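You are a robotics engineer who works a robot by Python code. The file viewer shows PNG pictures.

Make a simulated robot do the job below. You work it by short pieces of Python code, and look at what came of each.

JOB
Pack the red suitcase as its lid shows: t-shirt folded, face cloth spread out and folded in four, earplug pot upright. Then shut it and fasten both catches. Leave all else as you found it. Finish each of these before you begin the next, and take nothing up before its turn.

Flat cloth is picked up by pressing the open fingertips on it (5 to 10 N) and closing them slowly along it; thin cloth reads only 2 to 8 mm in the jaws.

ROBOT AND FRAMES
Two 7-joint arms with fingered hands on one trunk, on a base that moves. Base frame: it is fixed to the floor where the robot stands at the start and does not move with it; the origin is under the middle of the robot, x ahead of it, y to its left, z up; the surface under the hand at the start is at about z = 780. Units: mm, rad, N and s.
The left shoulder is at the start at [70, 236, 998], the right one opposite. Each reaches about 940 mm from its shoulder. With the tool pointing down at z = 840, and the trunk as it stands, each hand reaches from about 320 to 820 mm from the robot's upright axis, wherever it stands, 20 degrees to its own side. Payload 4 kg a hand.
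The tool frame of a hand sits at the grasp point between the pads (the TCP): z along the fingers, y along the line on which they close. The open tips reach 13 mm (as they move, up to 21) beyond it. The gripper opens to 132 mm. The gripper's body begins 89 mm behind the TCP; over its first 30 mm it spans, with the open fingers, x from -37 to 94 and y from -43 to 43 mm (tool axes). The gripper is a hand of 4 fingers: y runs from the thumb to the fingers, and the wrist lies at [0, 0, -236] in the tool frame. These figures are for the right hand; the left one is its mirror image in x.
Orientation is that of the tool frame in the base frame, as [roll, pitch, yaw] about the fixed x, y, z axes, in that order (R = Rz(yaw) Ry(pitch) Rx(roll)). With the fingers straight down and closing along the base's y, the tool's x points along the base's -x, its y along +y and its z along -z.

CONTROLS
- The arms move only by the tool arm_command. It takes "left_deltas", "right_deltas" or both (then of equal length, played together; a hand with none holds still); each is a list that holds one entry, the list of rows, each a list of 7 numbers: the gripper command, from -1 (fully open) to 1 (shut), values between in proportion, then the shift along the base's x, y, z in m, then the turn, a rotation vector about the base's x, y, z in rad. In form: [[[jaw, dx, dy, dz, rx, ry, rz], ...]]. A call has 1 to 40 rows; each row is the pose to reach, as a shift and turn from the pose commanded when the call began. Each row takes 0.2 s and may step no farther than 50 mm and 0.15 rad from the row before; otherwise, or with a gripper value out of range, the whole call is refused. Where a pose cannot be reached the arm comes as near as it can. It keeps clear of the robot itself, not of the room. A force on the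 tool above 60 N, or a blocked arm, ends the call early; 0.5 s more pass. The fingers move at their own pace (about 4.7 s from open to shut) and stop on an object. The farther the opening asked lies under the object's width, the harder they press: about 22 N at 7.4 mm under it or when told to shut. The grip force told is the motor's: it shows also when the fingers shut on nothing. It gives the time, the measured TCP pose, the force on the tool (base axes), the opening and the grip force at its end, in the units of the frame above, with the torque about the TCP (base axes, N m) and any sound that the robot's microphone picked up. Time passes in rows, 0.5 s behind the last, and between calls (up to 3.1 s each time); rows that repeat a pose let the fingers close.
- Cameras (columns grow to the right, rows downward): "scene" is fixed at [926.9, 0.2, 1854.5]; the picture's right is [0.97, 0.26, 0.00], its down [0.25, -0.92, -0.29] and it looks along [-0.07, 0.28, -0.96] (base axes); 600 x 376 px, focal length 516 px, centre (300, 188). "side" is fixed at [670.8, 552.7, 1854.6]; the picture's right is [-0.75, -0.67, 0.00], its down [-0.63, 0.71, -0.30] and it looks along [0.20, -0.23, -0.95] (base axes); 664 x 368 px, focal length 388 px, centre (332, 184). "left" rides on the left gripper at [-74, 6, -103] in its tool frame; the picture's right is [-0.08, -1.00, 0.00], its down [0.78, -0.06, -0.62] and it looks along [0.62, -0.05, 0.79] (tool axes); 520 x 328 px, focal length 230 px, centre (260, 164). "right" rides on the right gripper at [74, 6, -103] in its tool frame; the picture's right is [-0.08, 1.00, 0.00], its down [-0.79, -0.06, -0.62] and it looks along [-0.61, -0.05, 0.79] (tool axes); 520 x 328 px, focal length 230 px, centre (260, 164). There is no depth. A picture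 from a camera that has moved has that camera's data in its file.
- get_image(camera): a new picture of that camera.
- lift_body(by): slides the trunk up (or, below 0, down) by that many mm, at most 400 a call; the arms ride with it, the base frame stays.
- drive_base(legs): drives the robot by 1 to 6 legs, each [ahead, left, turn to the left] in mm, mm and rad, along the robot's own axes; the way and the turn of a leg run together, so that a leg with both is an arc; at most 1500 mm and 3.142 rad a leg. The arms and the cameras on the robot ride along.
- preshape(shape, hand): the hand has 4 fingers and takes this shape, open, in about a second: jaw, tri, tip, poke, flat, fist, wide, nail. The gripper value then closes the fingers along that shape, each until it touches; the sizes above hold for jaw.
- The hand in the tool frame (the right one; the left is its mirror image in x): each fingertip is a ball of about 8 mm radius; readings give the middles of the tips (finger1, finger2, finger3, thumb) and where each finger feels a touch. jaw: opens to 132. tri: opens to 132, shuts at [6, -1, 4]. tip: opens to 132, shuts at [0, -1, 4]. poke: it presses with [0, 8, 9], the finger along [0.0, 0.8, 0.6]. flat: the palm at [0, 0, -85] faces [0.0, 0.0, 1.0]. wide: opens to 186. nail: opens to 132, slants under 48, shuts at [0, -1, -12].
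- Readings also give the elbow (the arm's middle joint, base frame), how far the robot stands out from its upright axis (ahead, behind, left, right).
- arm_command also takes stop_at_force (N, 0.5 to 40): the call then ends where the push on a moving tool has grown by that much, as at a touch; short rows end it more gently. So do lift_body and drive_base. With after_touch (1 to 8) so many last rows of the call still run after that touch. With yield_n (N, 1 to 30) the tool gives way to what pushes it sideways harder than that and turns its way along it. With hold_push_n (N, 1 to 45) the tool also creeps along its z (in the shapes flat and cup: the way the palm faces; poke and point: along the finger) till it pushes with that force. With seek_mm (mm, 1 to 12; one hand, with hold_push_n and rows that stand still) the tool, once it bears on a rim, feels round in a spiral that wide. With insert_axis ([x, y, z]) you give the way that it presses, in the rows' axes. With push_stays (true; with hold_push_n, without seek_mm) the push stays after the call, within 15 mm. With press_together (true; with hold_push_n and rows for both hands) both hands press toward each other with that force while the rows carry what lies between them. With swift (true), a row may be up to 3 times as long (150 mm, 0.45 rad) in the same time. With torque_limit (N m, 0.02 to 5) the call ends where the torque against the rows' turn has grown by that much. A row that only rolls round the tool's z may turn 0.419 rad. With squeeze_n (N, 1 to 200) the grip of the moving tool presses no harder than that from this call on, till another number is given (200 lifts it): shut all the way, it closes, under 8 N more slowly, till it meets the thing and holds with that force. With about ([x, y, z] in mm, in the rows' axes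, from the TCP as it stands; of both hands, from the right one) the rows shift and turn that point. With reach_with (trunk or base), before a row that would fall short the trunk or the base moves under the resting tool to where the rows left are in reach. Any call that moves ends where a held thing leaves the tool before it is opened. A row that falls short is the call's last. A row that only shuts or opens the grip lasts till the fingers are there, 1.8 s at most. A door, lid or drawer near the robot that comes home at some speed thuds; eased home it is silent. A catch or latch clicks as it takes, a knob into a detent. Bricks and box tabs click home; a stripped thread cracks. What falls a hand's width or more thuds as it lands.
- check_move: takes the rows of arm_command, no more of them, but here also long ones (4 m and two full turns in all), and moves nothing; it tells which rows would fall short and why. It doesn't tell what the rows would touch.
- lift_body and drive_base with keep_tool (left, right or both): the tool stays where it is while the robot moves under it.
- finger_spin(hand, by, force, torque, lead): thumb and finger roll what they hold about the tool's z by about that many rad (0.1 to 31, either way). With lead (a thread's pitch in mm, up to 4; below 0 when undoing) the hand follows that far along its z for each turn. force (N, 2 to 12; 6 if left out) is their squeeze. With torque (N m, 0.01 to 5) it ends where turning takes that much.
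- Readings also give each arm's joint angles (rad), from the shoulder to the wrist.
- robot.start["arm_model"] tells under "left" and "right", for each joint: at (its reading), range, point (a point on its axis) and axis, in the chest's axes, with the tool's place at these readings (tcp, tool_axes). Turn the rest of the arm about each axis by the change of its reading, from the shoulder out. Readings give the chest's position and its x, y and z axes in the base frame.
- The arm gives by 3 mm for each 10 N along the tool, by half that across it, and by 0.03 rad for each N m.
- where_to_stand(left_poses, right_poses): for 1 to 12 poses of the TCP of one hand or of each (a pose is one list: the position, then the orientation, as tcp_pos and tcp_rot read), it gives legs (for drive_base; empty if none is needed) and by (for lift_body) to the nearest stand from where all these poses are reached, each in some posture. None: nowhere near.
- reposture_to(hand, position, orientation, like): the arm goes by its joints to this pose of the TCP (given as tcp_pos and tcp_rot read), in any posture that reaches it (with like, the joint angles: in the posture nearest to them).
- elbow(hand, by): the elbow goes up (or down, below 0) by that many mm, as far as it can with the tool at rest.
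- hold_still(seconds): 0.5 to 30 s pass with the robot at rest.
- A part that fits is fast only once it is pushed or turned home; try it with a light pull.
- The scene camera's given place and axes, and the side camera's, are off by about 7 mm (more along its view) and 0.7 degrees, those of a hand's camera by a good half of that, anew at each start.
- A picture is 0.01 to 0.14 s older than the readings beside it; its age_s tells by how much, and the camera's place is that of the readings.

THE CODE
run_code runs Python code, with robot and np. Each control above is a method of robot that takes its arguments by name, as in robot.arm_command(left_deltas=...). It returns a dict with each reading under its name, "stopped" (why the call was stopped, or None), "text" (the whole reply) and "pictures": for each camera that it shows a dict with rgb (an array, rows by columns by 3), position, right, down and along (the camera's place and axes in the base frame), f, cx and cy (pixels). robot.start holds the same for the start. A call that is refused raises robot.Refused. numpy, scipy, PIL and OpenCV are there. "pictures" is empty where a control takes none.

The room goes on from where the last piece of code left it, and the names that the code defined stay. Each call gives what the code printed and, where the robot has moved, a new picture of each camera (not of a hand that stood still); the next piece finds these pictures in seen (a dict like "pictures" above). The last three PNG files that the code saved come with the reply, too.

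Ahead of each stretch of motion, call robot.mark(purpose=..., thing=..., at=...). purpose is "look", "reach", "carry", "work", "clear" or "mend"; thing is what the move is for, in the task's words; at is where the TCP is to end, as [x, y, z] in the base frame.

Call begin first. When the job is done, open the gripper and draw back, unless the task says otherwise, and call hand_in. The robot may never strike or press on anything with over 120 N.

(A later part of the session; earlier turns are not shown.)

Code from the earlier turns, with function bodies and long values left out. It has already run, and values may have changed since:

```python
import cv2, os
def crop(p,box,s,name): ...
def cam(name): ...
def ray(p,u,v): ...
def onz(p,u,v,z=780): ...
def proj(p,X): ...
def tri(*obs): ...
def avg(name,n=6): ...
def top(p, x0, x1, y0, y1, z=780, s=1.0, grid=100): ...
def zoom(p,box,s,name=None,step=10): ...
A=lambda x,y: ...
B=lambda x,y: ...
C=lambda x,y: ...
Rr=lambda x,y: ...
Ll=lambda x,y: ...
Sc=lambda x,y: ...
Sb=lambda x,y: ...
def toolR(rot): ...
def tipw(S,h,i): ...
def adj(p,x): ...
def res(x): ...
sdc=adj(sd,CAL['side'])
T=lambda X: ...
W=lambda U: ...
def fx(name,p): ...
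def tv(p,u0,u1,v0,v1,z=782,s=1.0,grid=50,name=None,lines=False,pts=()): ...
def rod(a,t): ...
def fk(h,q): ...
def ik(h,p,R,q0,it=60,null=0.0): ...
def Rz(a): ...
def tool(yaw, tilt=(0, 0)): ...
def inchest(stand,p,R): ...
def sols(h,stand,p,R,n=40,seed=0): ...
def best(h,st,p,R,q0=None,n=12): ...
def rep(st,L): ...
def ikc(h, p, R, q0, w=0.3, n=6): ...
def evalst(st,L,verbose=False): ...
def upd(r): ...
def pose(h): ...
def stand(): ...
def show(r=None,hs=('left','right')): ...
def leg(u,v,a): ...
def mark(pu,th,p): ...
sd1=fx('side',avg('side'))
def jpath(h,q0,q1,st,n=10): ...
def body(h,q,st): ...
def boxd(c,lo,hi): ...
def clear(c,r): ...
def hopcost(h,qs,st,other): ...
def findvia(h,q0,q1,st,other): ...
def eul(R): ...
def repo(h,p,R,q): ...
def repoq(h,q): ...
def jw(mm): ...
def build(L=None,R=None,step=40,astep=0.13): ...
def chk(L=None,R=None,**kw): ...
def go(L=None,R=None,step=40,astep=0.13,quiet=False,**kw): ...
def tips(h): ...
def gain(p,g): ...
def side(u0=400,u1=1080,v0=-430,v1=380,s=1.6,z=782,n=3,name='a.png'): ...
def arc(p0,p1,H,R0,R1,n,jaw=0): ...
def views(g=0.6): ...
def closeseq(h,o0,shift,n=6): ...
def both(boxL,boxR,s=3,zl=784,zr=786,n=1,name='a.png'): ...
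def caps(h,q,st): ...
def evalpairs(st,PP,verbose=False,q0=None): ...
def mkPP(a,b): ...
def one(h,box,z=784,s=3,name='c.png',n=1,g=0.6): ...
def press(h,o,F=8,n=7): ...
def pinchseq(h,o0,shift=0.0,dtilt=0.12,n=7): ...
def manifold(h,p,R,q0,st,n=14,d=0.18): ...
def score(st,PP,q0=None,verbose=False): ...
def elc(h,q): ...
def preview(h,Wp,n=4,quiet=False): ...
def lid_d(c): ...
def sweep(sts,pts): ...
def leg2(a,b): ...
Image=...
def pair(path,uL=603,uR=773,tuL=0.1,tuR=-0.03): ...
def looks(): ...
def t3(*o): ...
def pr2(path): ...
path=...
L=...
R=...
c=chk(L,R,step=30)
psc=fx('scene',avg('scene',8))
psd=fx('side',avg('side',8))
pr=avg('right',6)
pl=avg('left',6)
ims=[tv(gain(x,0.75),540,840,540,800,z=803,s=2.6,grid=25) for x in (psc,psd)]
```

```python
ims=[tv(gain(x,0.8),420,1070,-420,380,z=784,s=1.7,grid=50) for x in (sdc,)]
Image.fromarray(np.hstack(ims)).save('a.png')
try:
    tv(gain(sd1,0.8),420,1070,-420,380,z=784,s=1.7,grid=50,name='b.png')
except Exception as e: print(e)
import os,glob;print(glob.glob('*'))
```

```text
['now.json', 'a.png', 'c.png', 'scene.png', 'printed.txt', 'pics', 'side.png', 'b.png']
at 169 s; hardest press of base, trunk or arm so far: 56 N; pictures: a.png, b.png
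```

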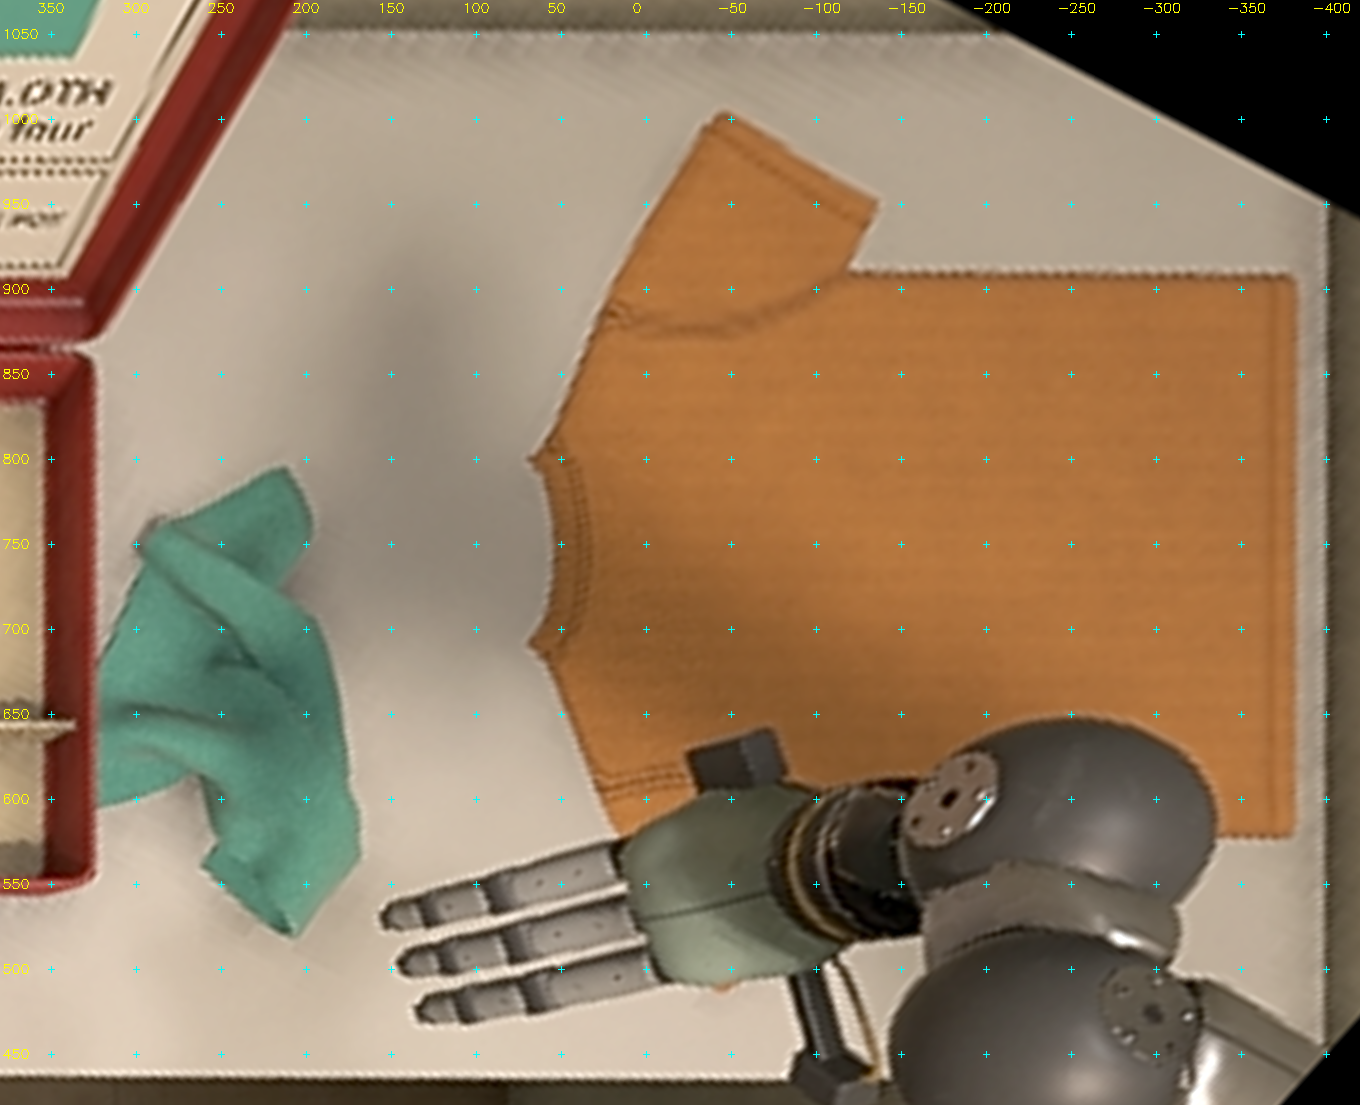

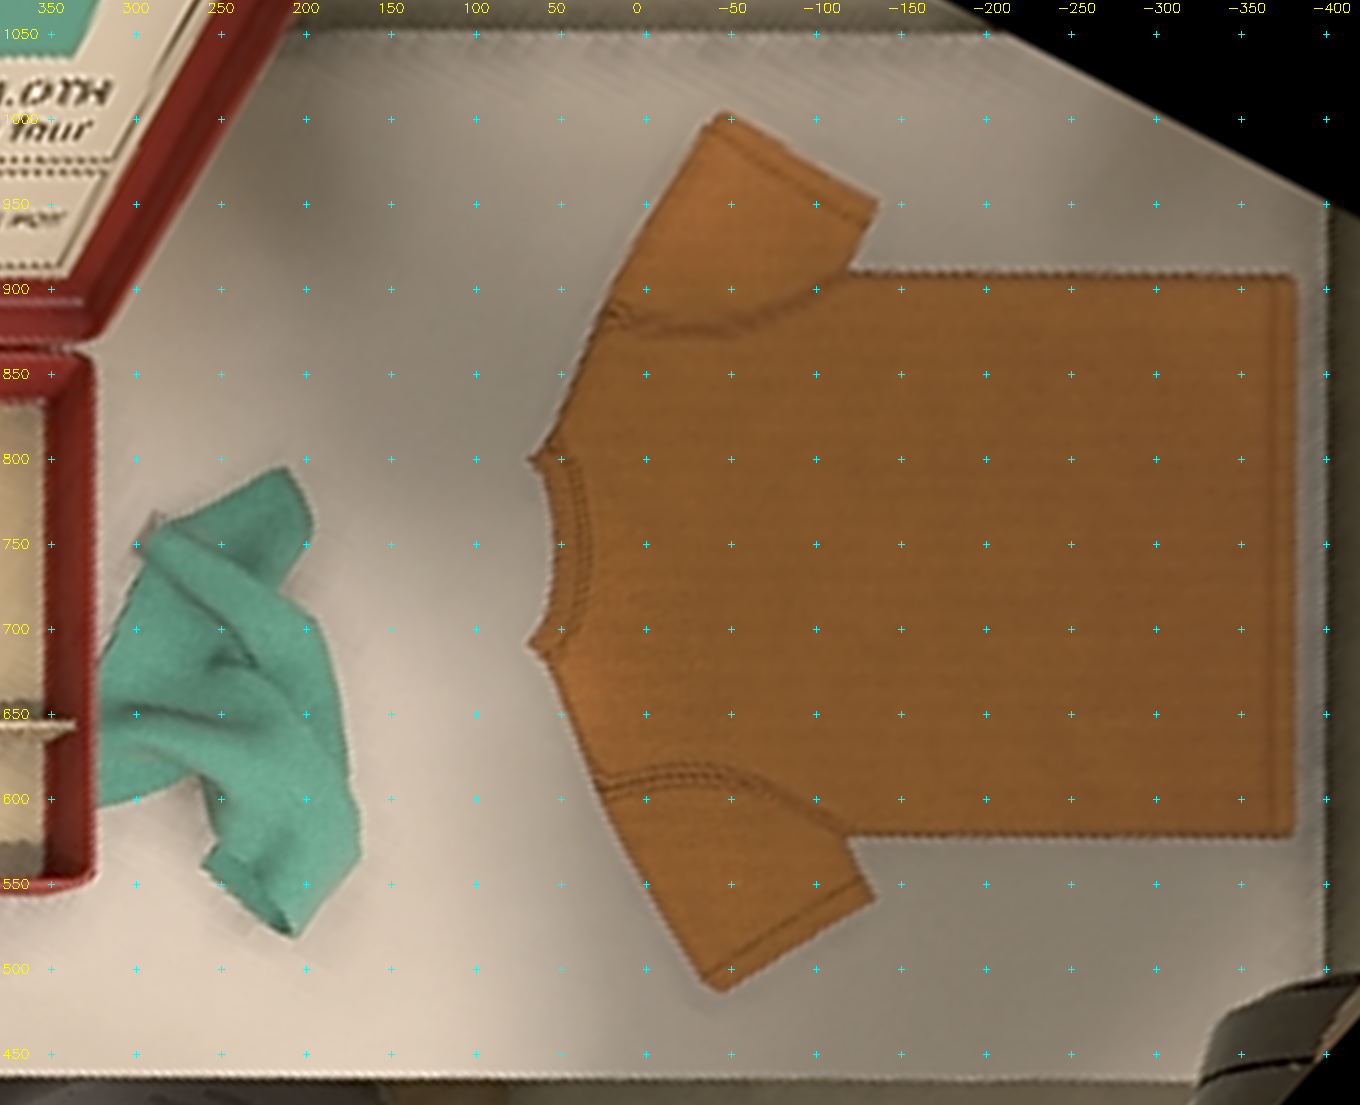

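```python
def sweepz(cams,box,zs,s=1.0,sig=4):
    sc=[]
    for z in zs:
        G=[]
        for c in cams:
            im=tv(c,*box,z=z,s=s,grid=0).astype(np.float32);g=np.log(im.sum(2)+10)
            g=cv2.GaussianBlur(g,(0,0),1.2*s);g=g-cv2.GaussianBlur(g,(0,0),5*s)
            G.append(g)
        B=lambda a:cv2.GaussianBlur(a,(0,0),sig*s)
        sc.append(B(G[0]*G[1])/np.sqrt(B(G[0]**2)*B(G[1]**2)+1e-8))
    sc=np.array(sc);return np.array(zs)[sc.argmax(0)],sc.max(0)
box=(680,810,595,775)
Z,S=sweepz([psc,psd],box,np.arange(786,845,2),sig=6)
np.set_printoptions(linewidth=250)
print('   ',np.arange(770,595,-10))
for i in range(5,130,10): print(810-i,np.where(S[i,5::10]>0.6,Z[i,5::10],0))
ims=[tv(gain(x,0.75),680,820,590,780,z=z,s=3.5,grid=25) for z in (805,820) for x in (psc,psd)]
Image.fromarray(np.vstack([np.hstack(ims[:2]),np.hstack(ims[2:])])).save('a.png')
```

```text
[770 760 750 740 730 720 710 700 690 680 670 660 650 640 630 620 610 600]
805 [826   0   0   0   0   0 788 786 786 786 786 786   0   0   0   0   0   0]
795 [0 0 0 0 0 0 0 0 0 0 0 0 0 0 0 0 0 0]
785 [  0   0 814 812 806   0   0   0   0   0 812 812   0   0   0   0   0   0]
775 [  0   0 818 816   0   0   0   0   0   0 814 812   0 800 802   0   0   0]
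765 [  0   0   0   0 806 808 806 806   0   0   0   0   0 802 802 800 800   0]
755 [  0   0   0   0 808 842 806 806   0   0   0   0   0   0   0 818 822 802]
745 [  0   0   0 810 808 806 844   0   0   0   0   0   0 816 816 814 814   0]
735 [800 802   0 814 814   0   0   0   0   0   0 816 818 820 820   0   0   0]
725 [800 800   0 808 816 814 808 810 810 812 814 816 818 820   0   0   0   0]
715 [  0 800   0   0   0 816 818   0   0 812 814 816   0   0   0   0   0   0]
705 [  0   0   0   0   0 822 822   0   0   0   0   0   0   0   0   0   0   0]
695 [  0   0   0   0 836   0   0   0   0   0   0   0   0   0   0   0   0   0]
685 [  0   0   0   0   0   0   0   0   0   0   0   0   0   0   0   0   0 830]
at 169 s; hardest press of base, trunk or arm so far: 56 N; pictures: a.png
```

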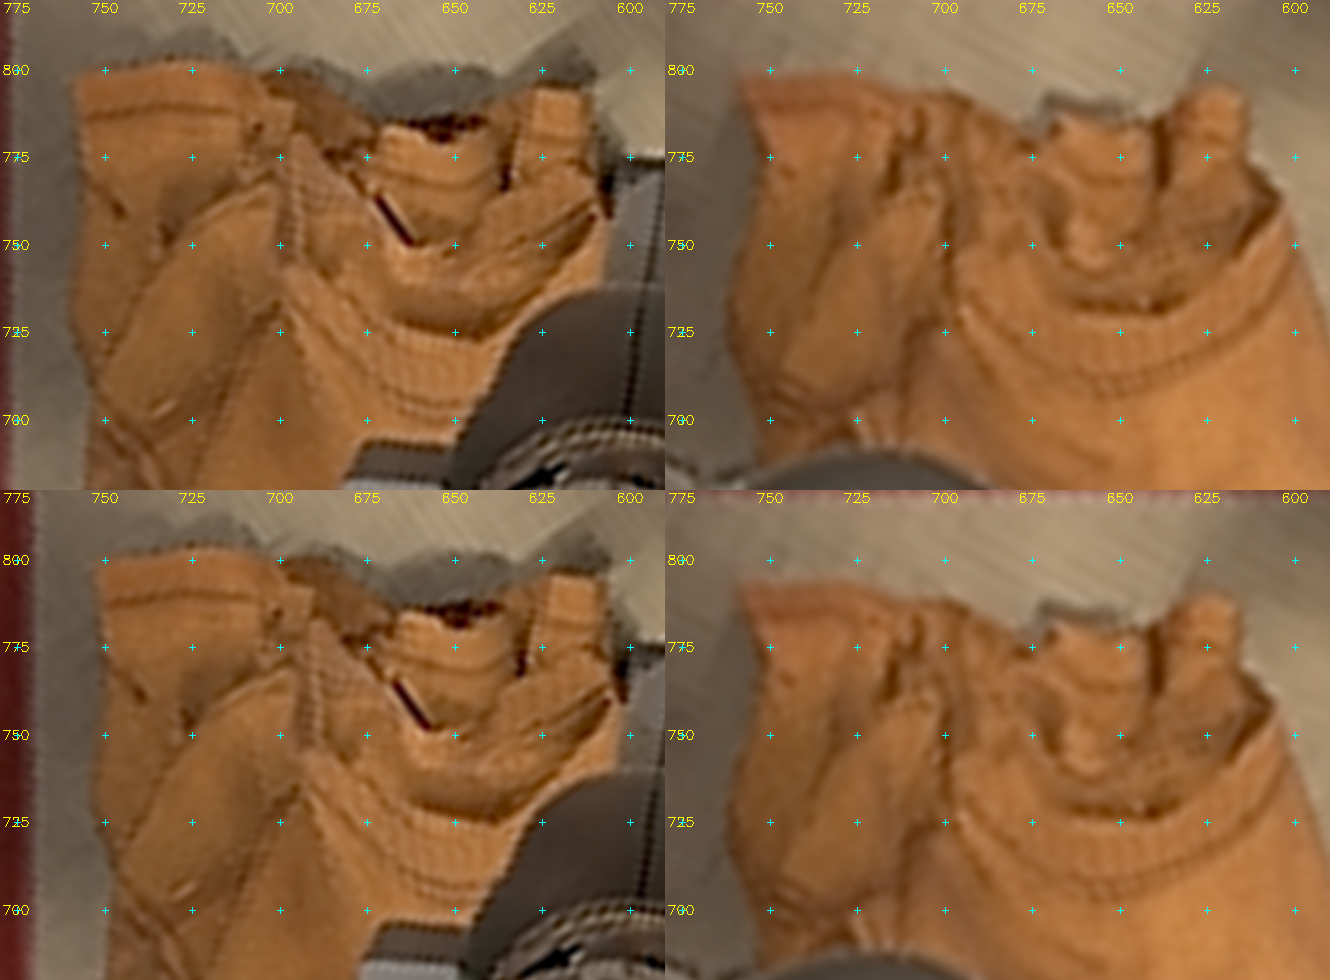

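```python
mark('mend','t-shirt',(783,620,810))
r=upd(robot.preshape(shape='poke',hand='right'))
print(r['text'][:1500])
p,R=pose('right');print((tips('right')-p)@R)
pr=avg('right',2);zoom(gain(pr,0.6),(0,0,520,328),2,'b.png',50)
p=avg('side',3); zoom(gain(p,0.7),(300,90,420,210),7,'side.png',10)
p=avg('scene',3); zoom(gain(p,0.6),(240,110,380,240),7,'scene.png',10)
```

```text
t: 170.6
left_tcp_pos: [817.8, 514.9, 923.0]
left_tcp_rot: [3.065, -0.163, 1.094]
left_wrist_force: [-2.5, -1.3, 2.4]
left_wrist_torque: [0.17, -0.41, 0.0]
left_opening: 34.7
left_grip_force: 0.0
left_shape: jaw
left_fingertips: [[-23.1, 25.1, 5.0], [0.6, 25.0, 4.8], [23.1, 26.0, 4.9], [0.1, -27.1, 3.6]]
left_joint angles: [0.384, 0.033, -0.546, 1.59, 0.581, -1.791, -1.087]
left_elbow: [447.0, 444.1, 1064.9]
right_tcp_pos: [886.4, 264.2, 932.8]
right_tcp_rot: [-3.04, 0.211, -2.04]
right_wrist_force: [0.5, -1.0, -1.4]
right_wrist_torque: [0.21, 0.04, 0.05]
right_opening: 0.0
right_grip_force: 0.1
right_shape: poke
right_fingertips: [[23.5, 9.3, -32.2], [0.2, 12.2, -29.7], [-23.1, 9.4, -31.6], [-0.3, 1.0, 2.6]]
right_joint angles: [0.04, -0.009, -0.175, 1.993, -0.103, -1.801, -1.827]
right_elbow: [598.0, -1.0, 1032.2]
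trunk travel left (down, up): [-857.0, 83.0]
robot x, y, heading: [380.4, 130.4, 0.567]
stands out: [630.0, 290.0, 300.0, 290.0]
chest position: [382.8, 131.1, 1377.3]
chest axes: [[0.8454, 0.5342, -0.0028], [-0.5342, 0.8454, 0.0002], [0.0024, 0.0013, 1.0]]
hardest press of base, trunk or arm so far: 56 N
stops so far: 1
[[ 23.5   9.3 -32.2]
 [  0.2  12.2 -29.7]
 [-23.1   9.4 -31.6]
 [ -0.3   1.    2.6]]
at 171 s; hardest press of base, trunk or arm so far: 56 N; pictures: scene, right, side, b.png, side.png, scene.png
```

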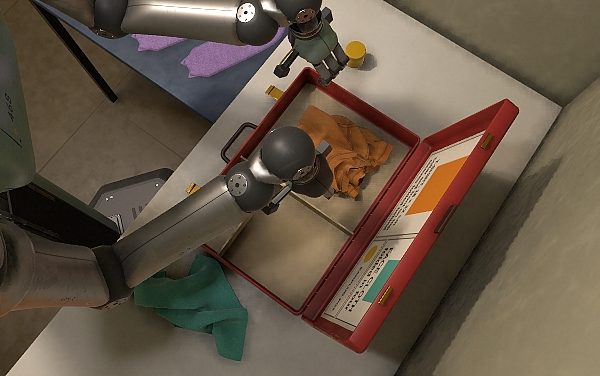

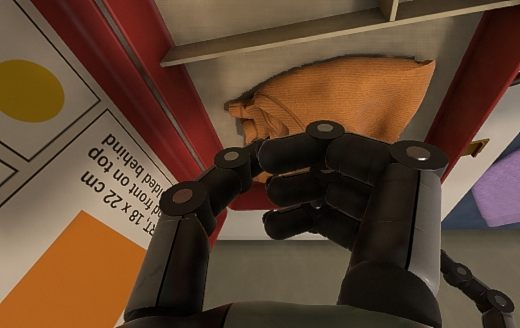

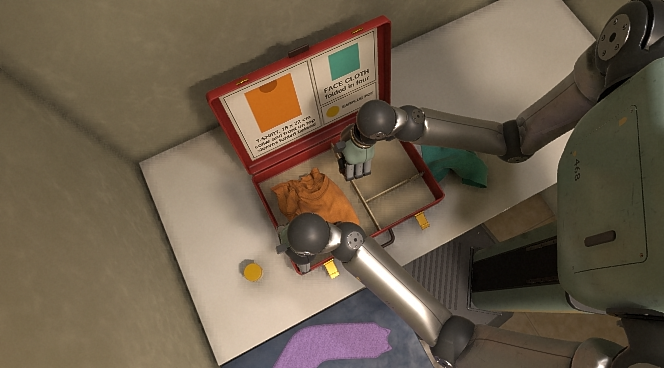

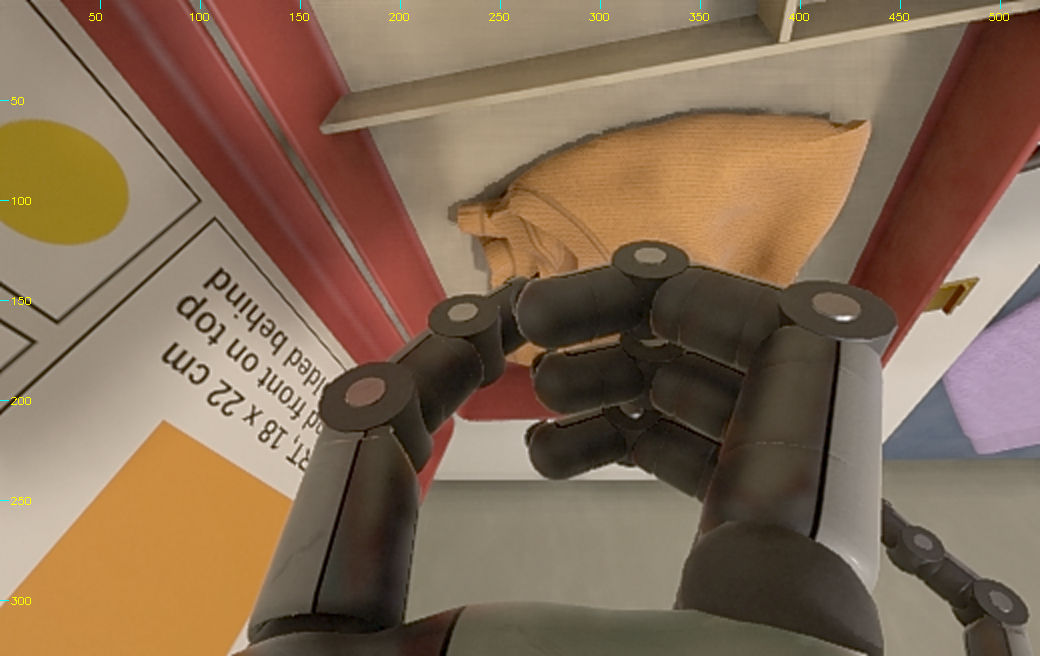

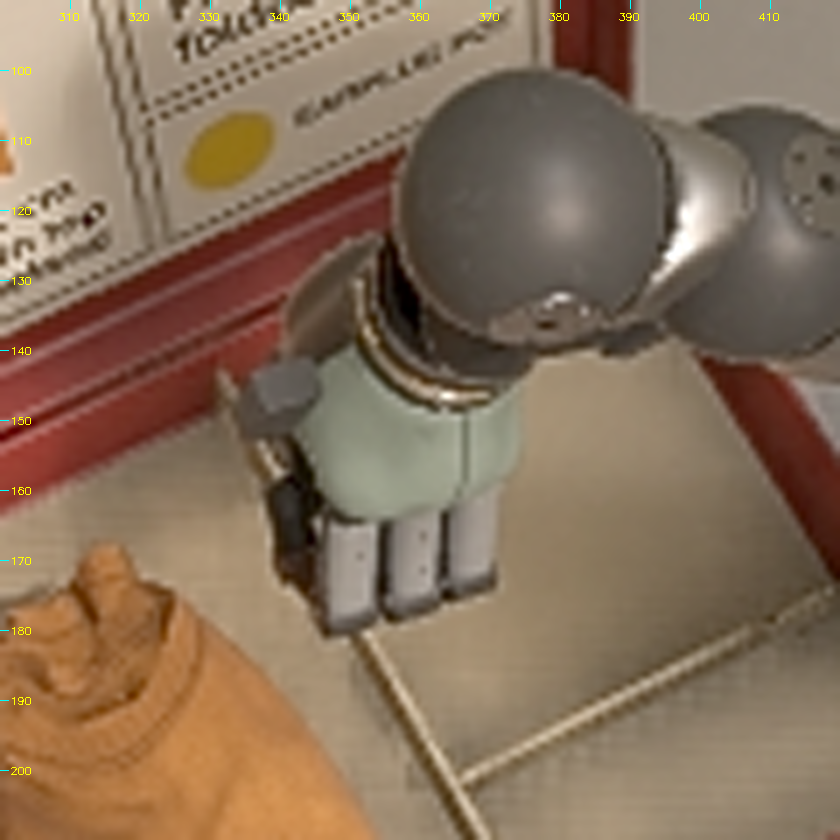

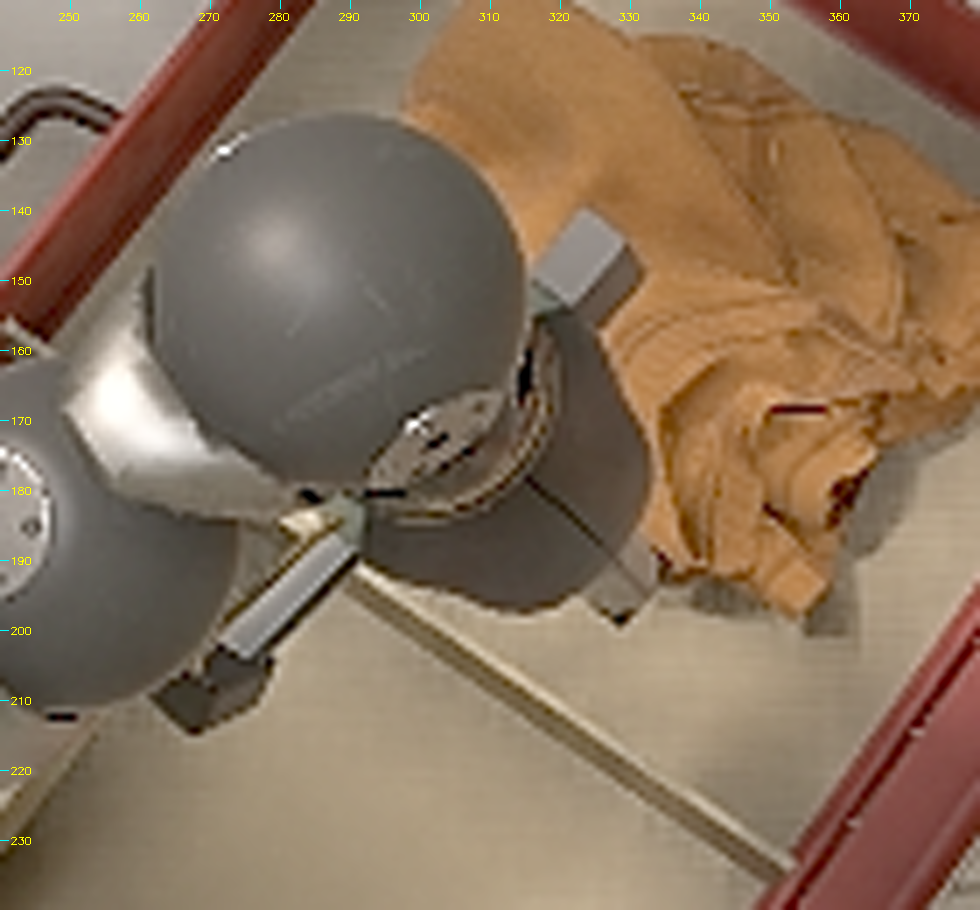

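```python
Rr=tool(np.pi-0.25,(0.03,0.0))
R=[((770,612,865),tool(np.pi-0.2,(-0.02,-0.04)),None),((781,622,828),Rr,None)]
print(preview('right',R+[((781,622,803),Rr),((781,586,803),Rr)]))
c=chk(None,R+[((781,622,803),Rr),((781,586,803),Rr)],step=30)
if 'every row' in c['text']:
    r=go(None,R,step=30)
    pr=avg('right',3);zoom(gain(pr,0.55),(130,0,450,220),3.5,'b.png',20)
    one('right',(700,840,560,700),z=802,s=6,n=2)
    print(tips('right'))
```

```text
right [770. 612. 865.] True [ 0.29 -0.05 -0.14  1.49 -0.07 -1.74 -1.8 ] el [ 600.  286. 1055.] chest [ 198. -214. -322.]
right [781. 622. 828.] True [ 0.37 -0.07 -0.1   1.27 -0.05 -1.67 -1.8 ] el [ 611.  309. 1066.] chest [ 223. -209. -311.]
right [781. 622. 803.] True [ 0.37 -0.07 -0.1   1.2  -0.05 -1.6  -1.8 ] el [ 612.  309. 1067.] chest [ 224. -210. -310.]
right [781. 586. 803.] True [ 0.28 -0.05 -0.07  1.34 -0.06 -1.64 -1.82] el [ 600.  279. 1053.] chest [ 193. -218. -325.]
223
rows 9
every row is in reach
right fingertips at the last pose, as now bent (base frame): [[918.0, 260.0, 835.0], [929.0, 281.0, 832.0], [944.0, 298.0, 835.0], [937.0, 275.0, 800.0]]
 | right joints allow a turn about the tool's z of: [3.491, -2.443]
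 | hardest press of base, trunk or arm so far: 56 N
 | stops so far: 1
t 172.3 stand [ 310.08  256.05    0.93 1377.3 ]
right [779.9 622.5 828. ] z [-0.04  0.   -1.  ] y [-0.97  0.25  0.03] F [ 0.1 -0.9 -0.7] open 0.0 grip 0.0 el [ 607.  307. 1065.] q [ 0.36 -0.07 -0.09  1.3  -0.07 -1.68 -1.78]
[[764.49 602.63 861.62]
 [769.5  626.12 861.19]
 [776.09 647.66 861.5 ]
 [779.45 621.39 824.21]]
at 172 s; hardest press of base, trunk or arm so far: 56 N; pictures: scene, right, side, b.png, c.png
```

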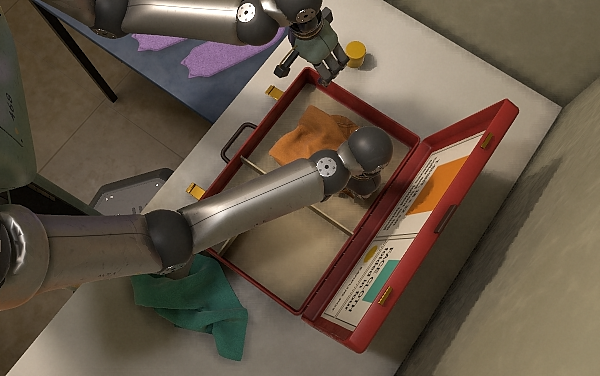

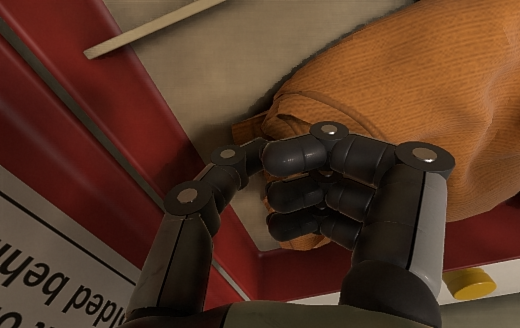

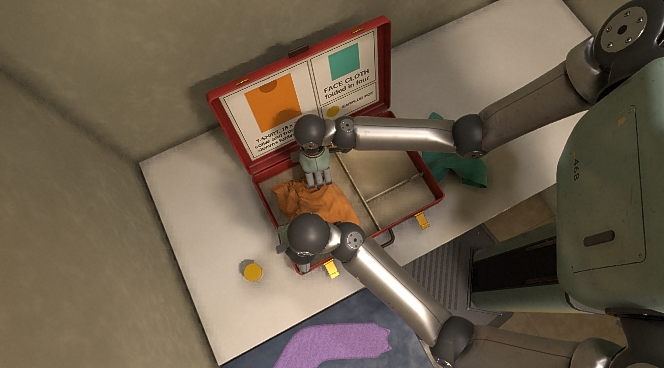

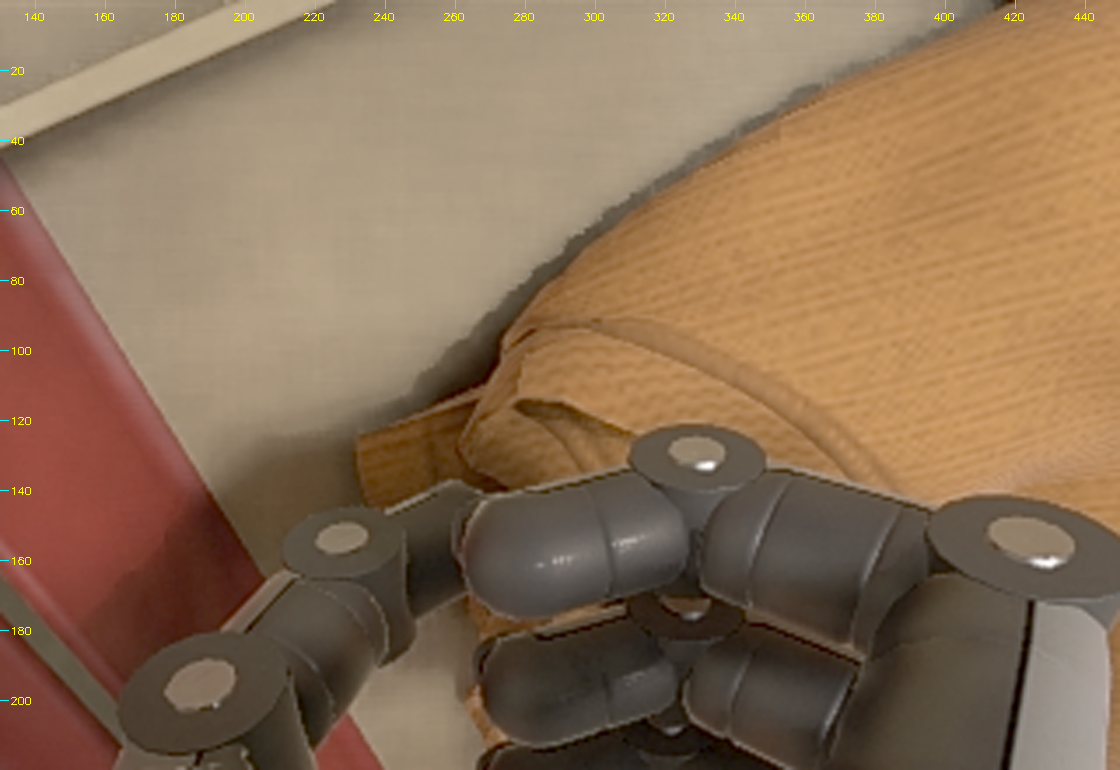

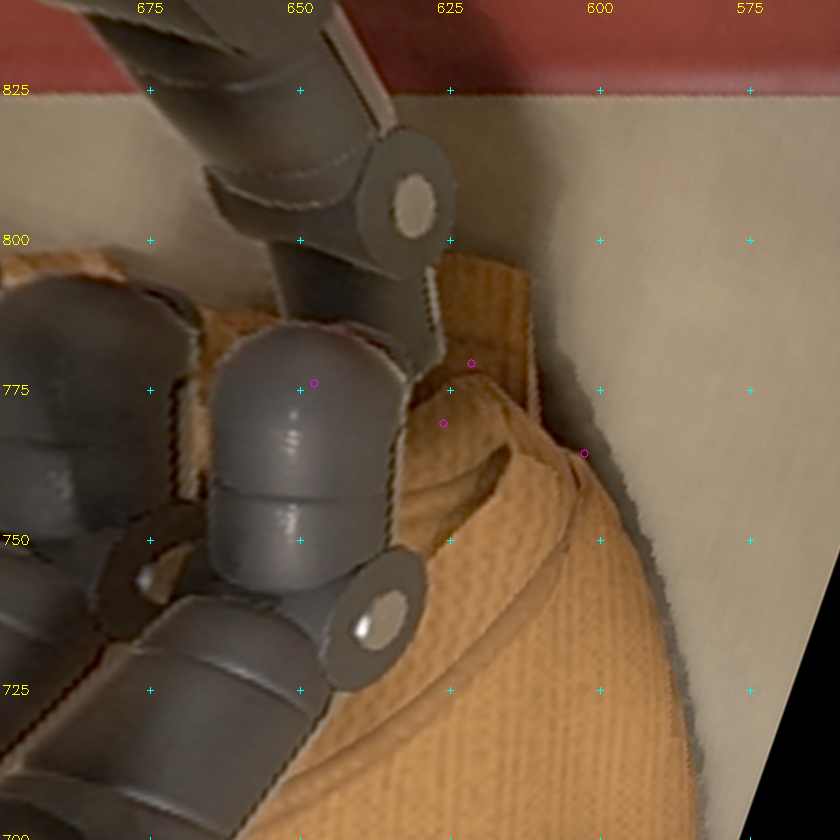

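```python
Rr=tool(np.pi-0.5,(-0.02,0.0))
r=go(None,[((784,623,815),Rr,None,2)],quiet=True)
r=go(None,[((784,623,796),Rr,None)],step=3,stop_at_force=2.5);print(r['stopped'])
pr=avg('right',2);zoom(gain(pr,0.55),(130,0,450,220),3.5,'b.png',20)
```

```text
STOPPED stopped in row 7 (right hand): the force on the tool changed by as much as was asked; the commanded pose now lies on the row's line, as far along as the tool got
 | right joints allow a turn about the tool's z of: [2.269, -4.014]
 | hardest press of base, trunk or arm so far: 56 N
 | stops so far: 1
 | stopped in row 7 (right hand): the force on the tool changed by as much as was asked; the commanded pose now lies on the row's line, as far along as the tool got
t 175.2 stand [ 310.08  256.05    0.93 1377.3 ]
right [783.9 623.4 801.6] z [ 0.02  0.   -1.  ] y [-0.88  0.48 -0.02] F [-0.2 -0.2  0.2] open 0.0 grip 0.0 el [ 612.  301. 1063.] q [ 0.36 -0.05 -0.18  1.23  0.05 -1.58 -1.58]
stopped in row 7 (right hand): the force on the tool changed by as much as was asked; the commanded pose now lies on the row's line, as far along as the tool got
at 175 s; hardest press of base, trunk or arm so far: 56 N; pictures: scene, right, side, b.png
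```

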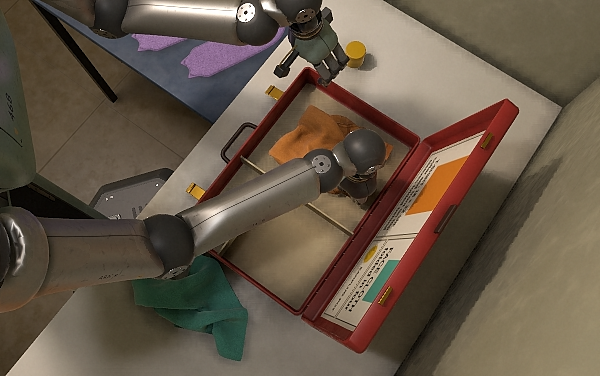

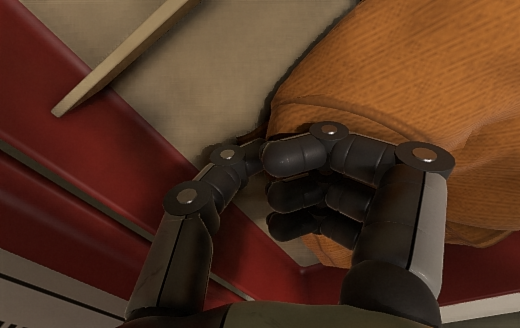

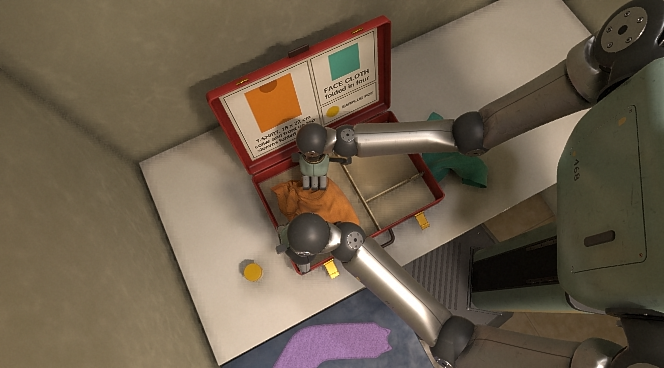

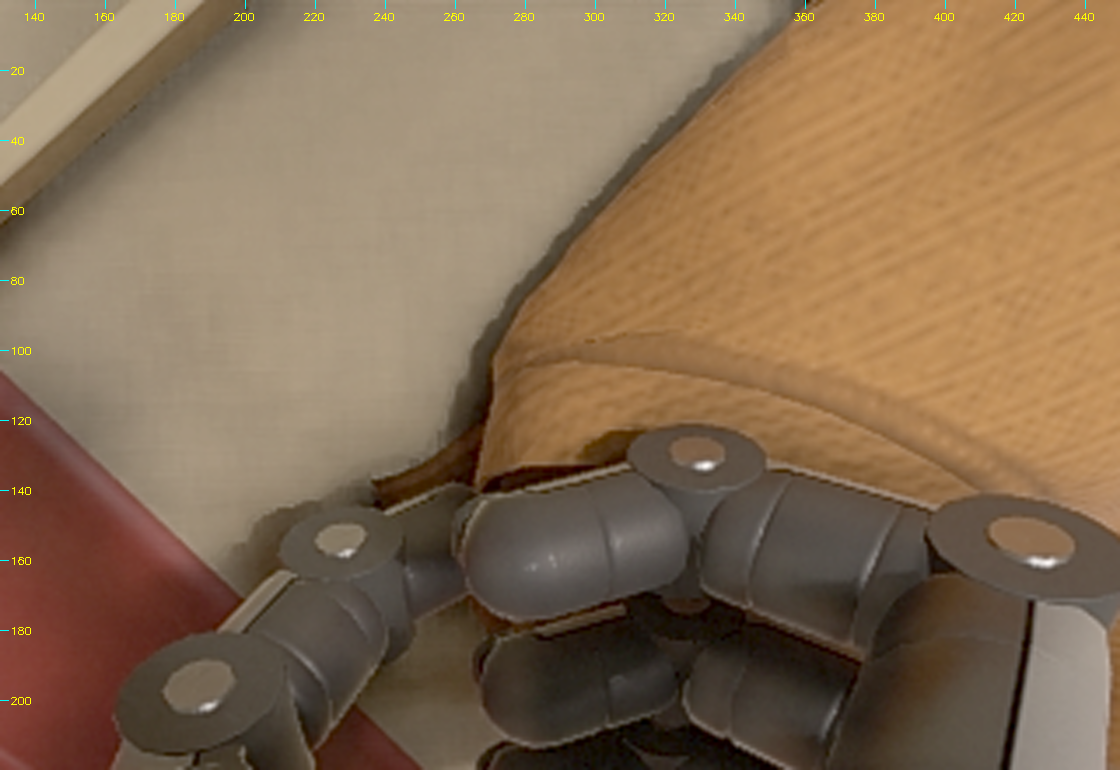

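```python
r=go(None,[((784,620,800.7),Rr,None,1),((784,588,800.7),Rr,None)],step=6)
pr=avg('right',2);zoom(gain(pr,0.55),(130,0,520,300),3,'b.png',20)
p=fx('side',avg('side',4));tv(gain(p,0.75),640,840,540,800,z=805,s=4,grid=25,name='a.png')
```

```text
| right joints allow a turn about the tool's z of: [2.793, -3.316]
 | hardest press of base, trunk or arm so far: 56 N
 | stops so far: 1
t 177.0 stand [ 310.08  256.05    0.93 1377.4 ]
right [783.9 587.6 801.5] z [ 0.02  0.   -1.  ] y [-0.88  0.48 -0.02] F [-0.2  0.7  0.8] open 0.0 grip 0.0 el [ 602.  271. 1050.] q [ 0.26 -0.02 -0.15  1.37  0.03 -1.61 -1.6 ]
at 177 s; hardest press of base, trunk or arm so far: 56 N; pictures: scene, right, side, b.png, a.png
```

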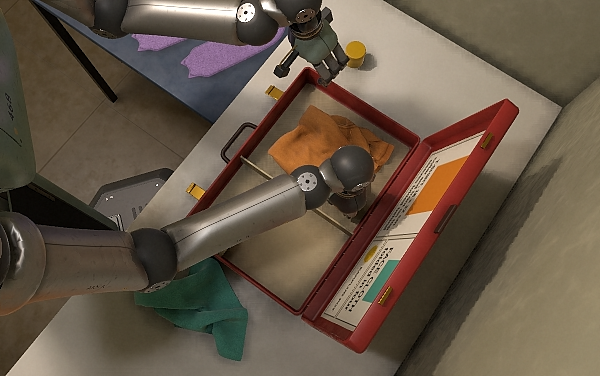

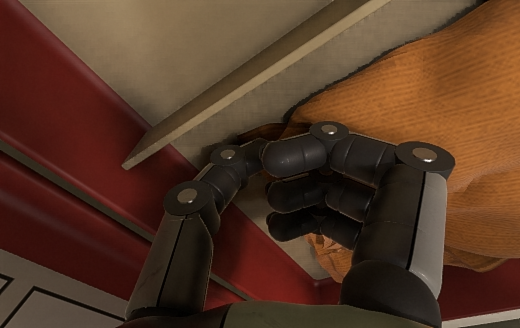

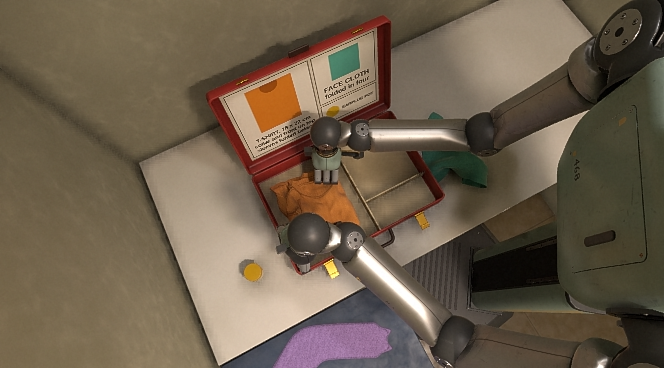

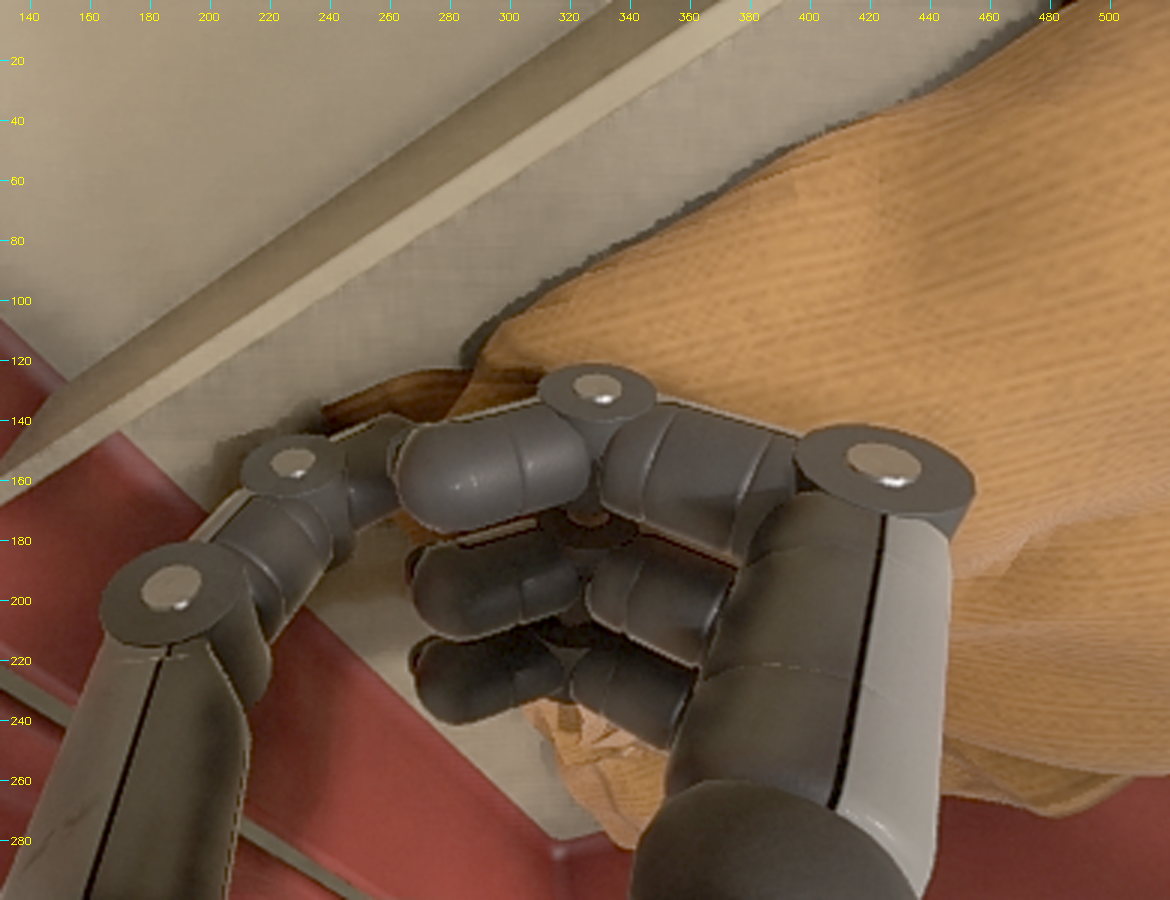

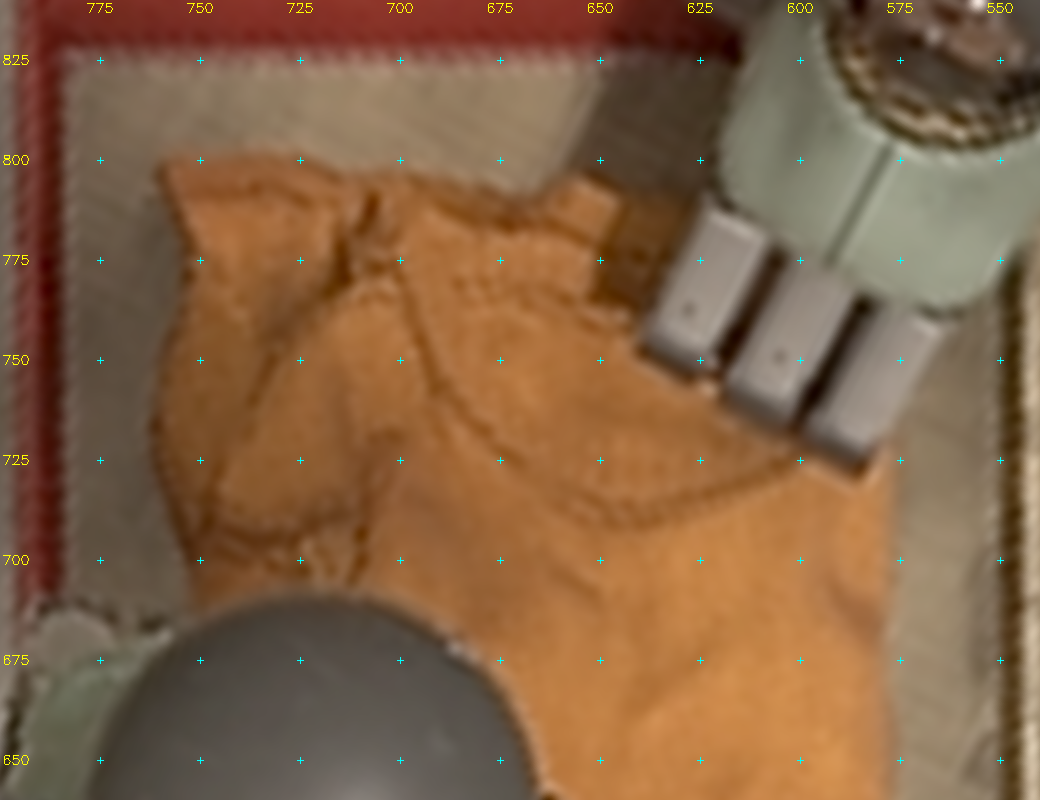

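```python
mark('clear','t-shirt',(720,470,930))
R=[((783,588,825),Rr,None,2),((770,580,880),tool(np.pi-0.4,(-0.06,-0.05)),None),((715,470,935),tool(np.pi-0.2,(-0.12,-0.2)),None)]
print(preview('right',R))
c=chk(None,R,step=35)
if 'every row' in c['text']:
    r=go(None,R,step=35)
def tops(z=803,box=(540,840,540,800),s=2.6,n=6):
    global psc,psd
    psc=fx('scene',avg('scene',n));psd=fx('side',avg('side',n))
    ims=[tv(gain(x,0.75),*box,z=z,s=s,grid=25) for x in (psc,psd)]
    Image.fromarray(np.hstack(ims)).save('a.png')
tops()
pr=avg('right',3);zoom(gain(pr,0.55),(180,100,440,260),4,'b.png',20)
```

```text
right [783. 588. 825.] True [ 0.27 -0.02 -0.15  1.41  0.03 -1.68 -1.6 ] el [ 605.  273. 1051.] chest [ 190. -226. -326.]
right [770. 580. 880.] True [ 0.21 -0.   -0.17  1.65 -0.   -1.79 -1.64] el [ 596.  254. 1044.] chest [ 170. -230. -333.]
right [715. 470. 935.] True [-0.21 -0.   -0.09  2.24 -0.07 -1.81 -1.86] el [ 513.  138. 1031.] chest [  27. -234. -346.]
234
rows 8
every row is in reach
right fingertips at the last pose, as now bent (base frame): [[808.0, 170.0, 960.0], [819.0, 190.0, 965.0], [831.0, 208.0, 970.0], [836.0, 188.0, 930.0]]
 | right joints allow a turn about the tool's z of: [5.236, -1.222]
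 | hardest press of base, trunk or arm so far: 56 N
 | stops so far: 1
t 179.8 stand [ 310.08  256.05    0.93 1377.4 ]
right [714.4 470.  934. ] z [ 0.12  0.2  -0.97] y [-0.97  0.21 -0.08] F [ 0.4 -0.4 -0.6] open 0.0 grip 0.2 el [ 514.  133. 1032.] q [-0.21  0.01 -0.11  2.25 -0.07 -1.8  -1.85]
at 180 s; hardest press of base, trunk or arm so far: 56 N; pictures: scene, right, side, a.png, b.png
```

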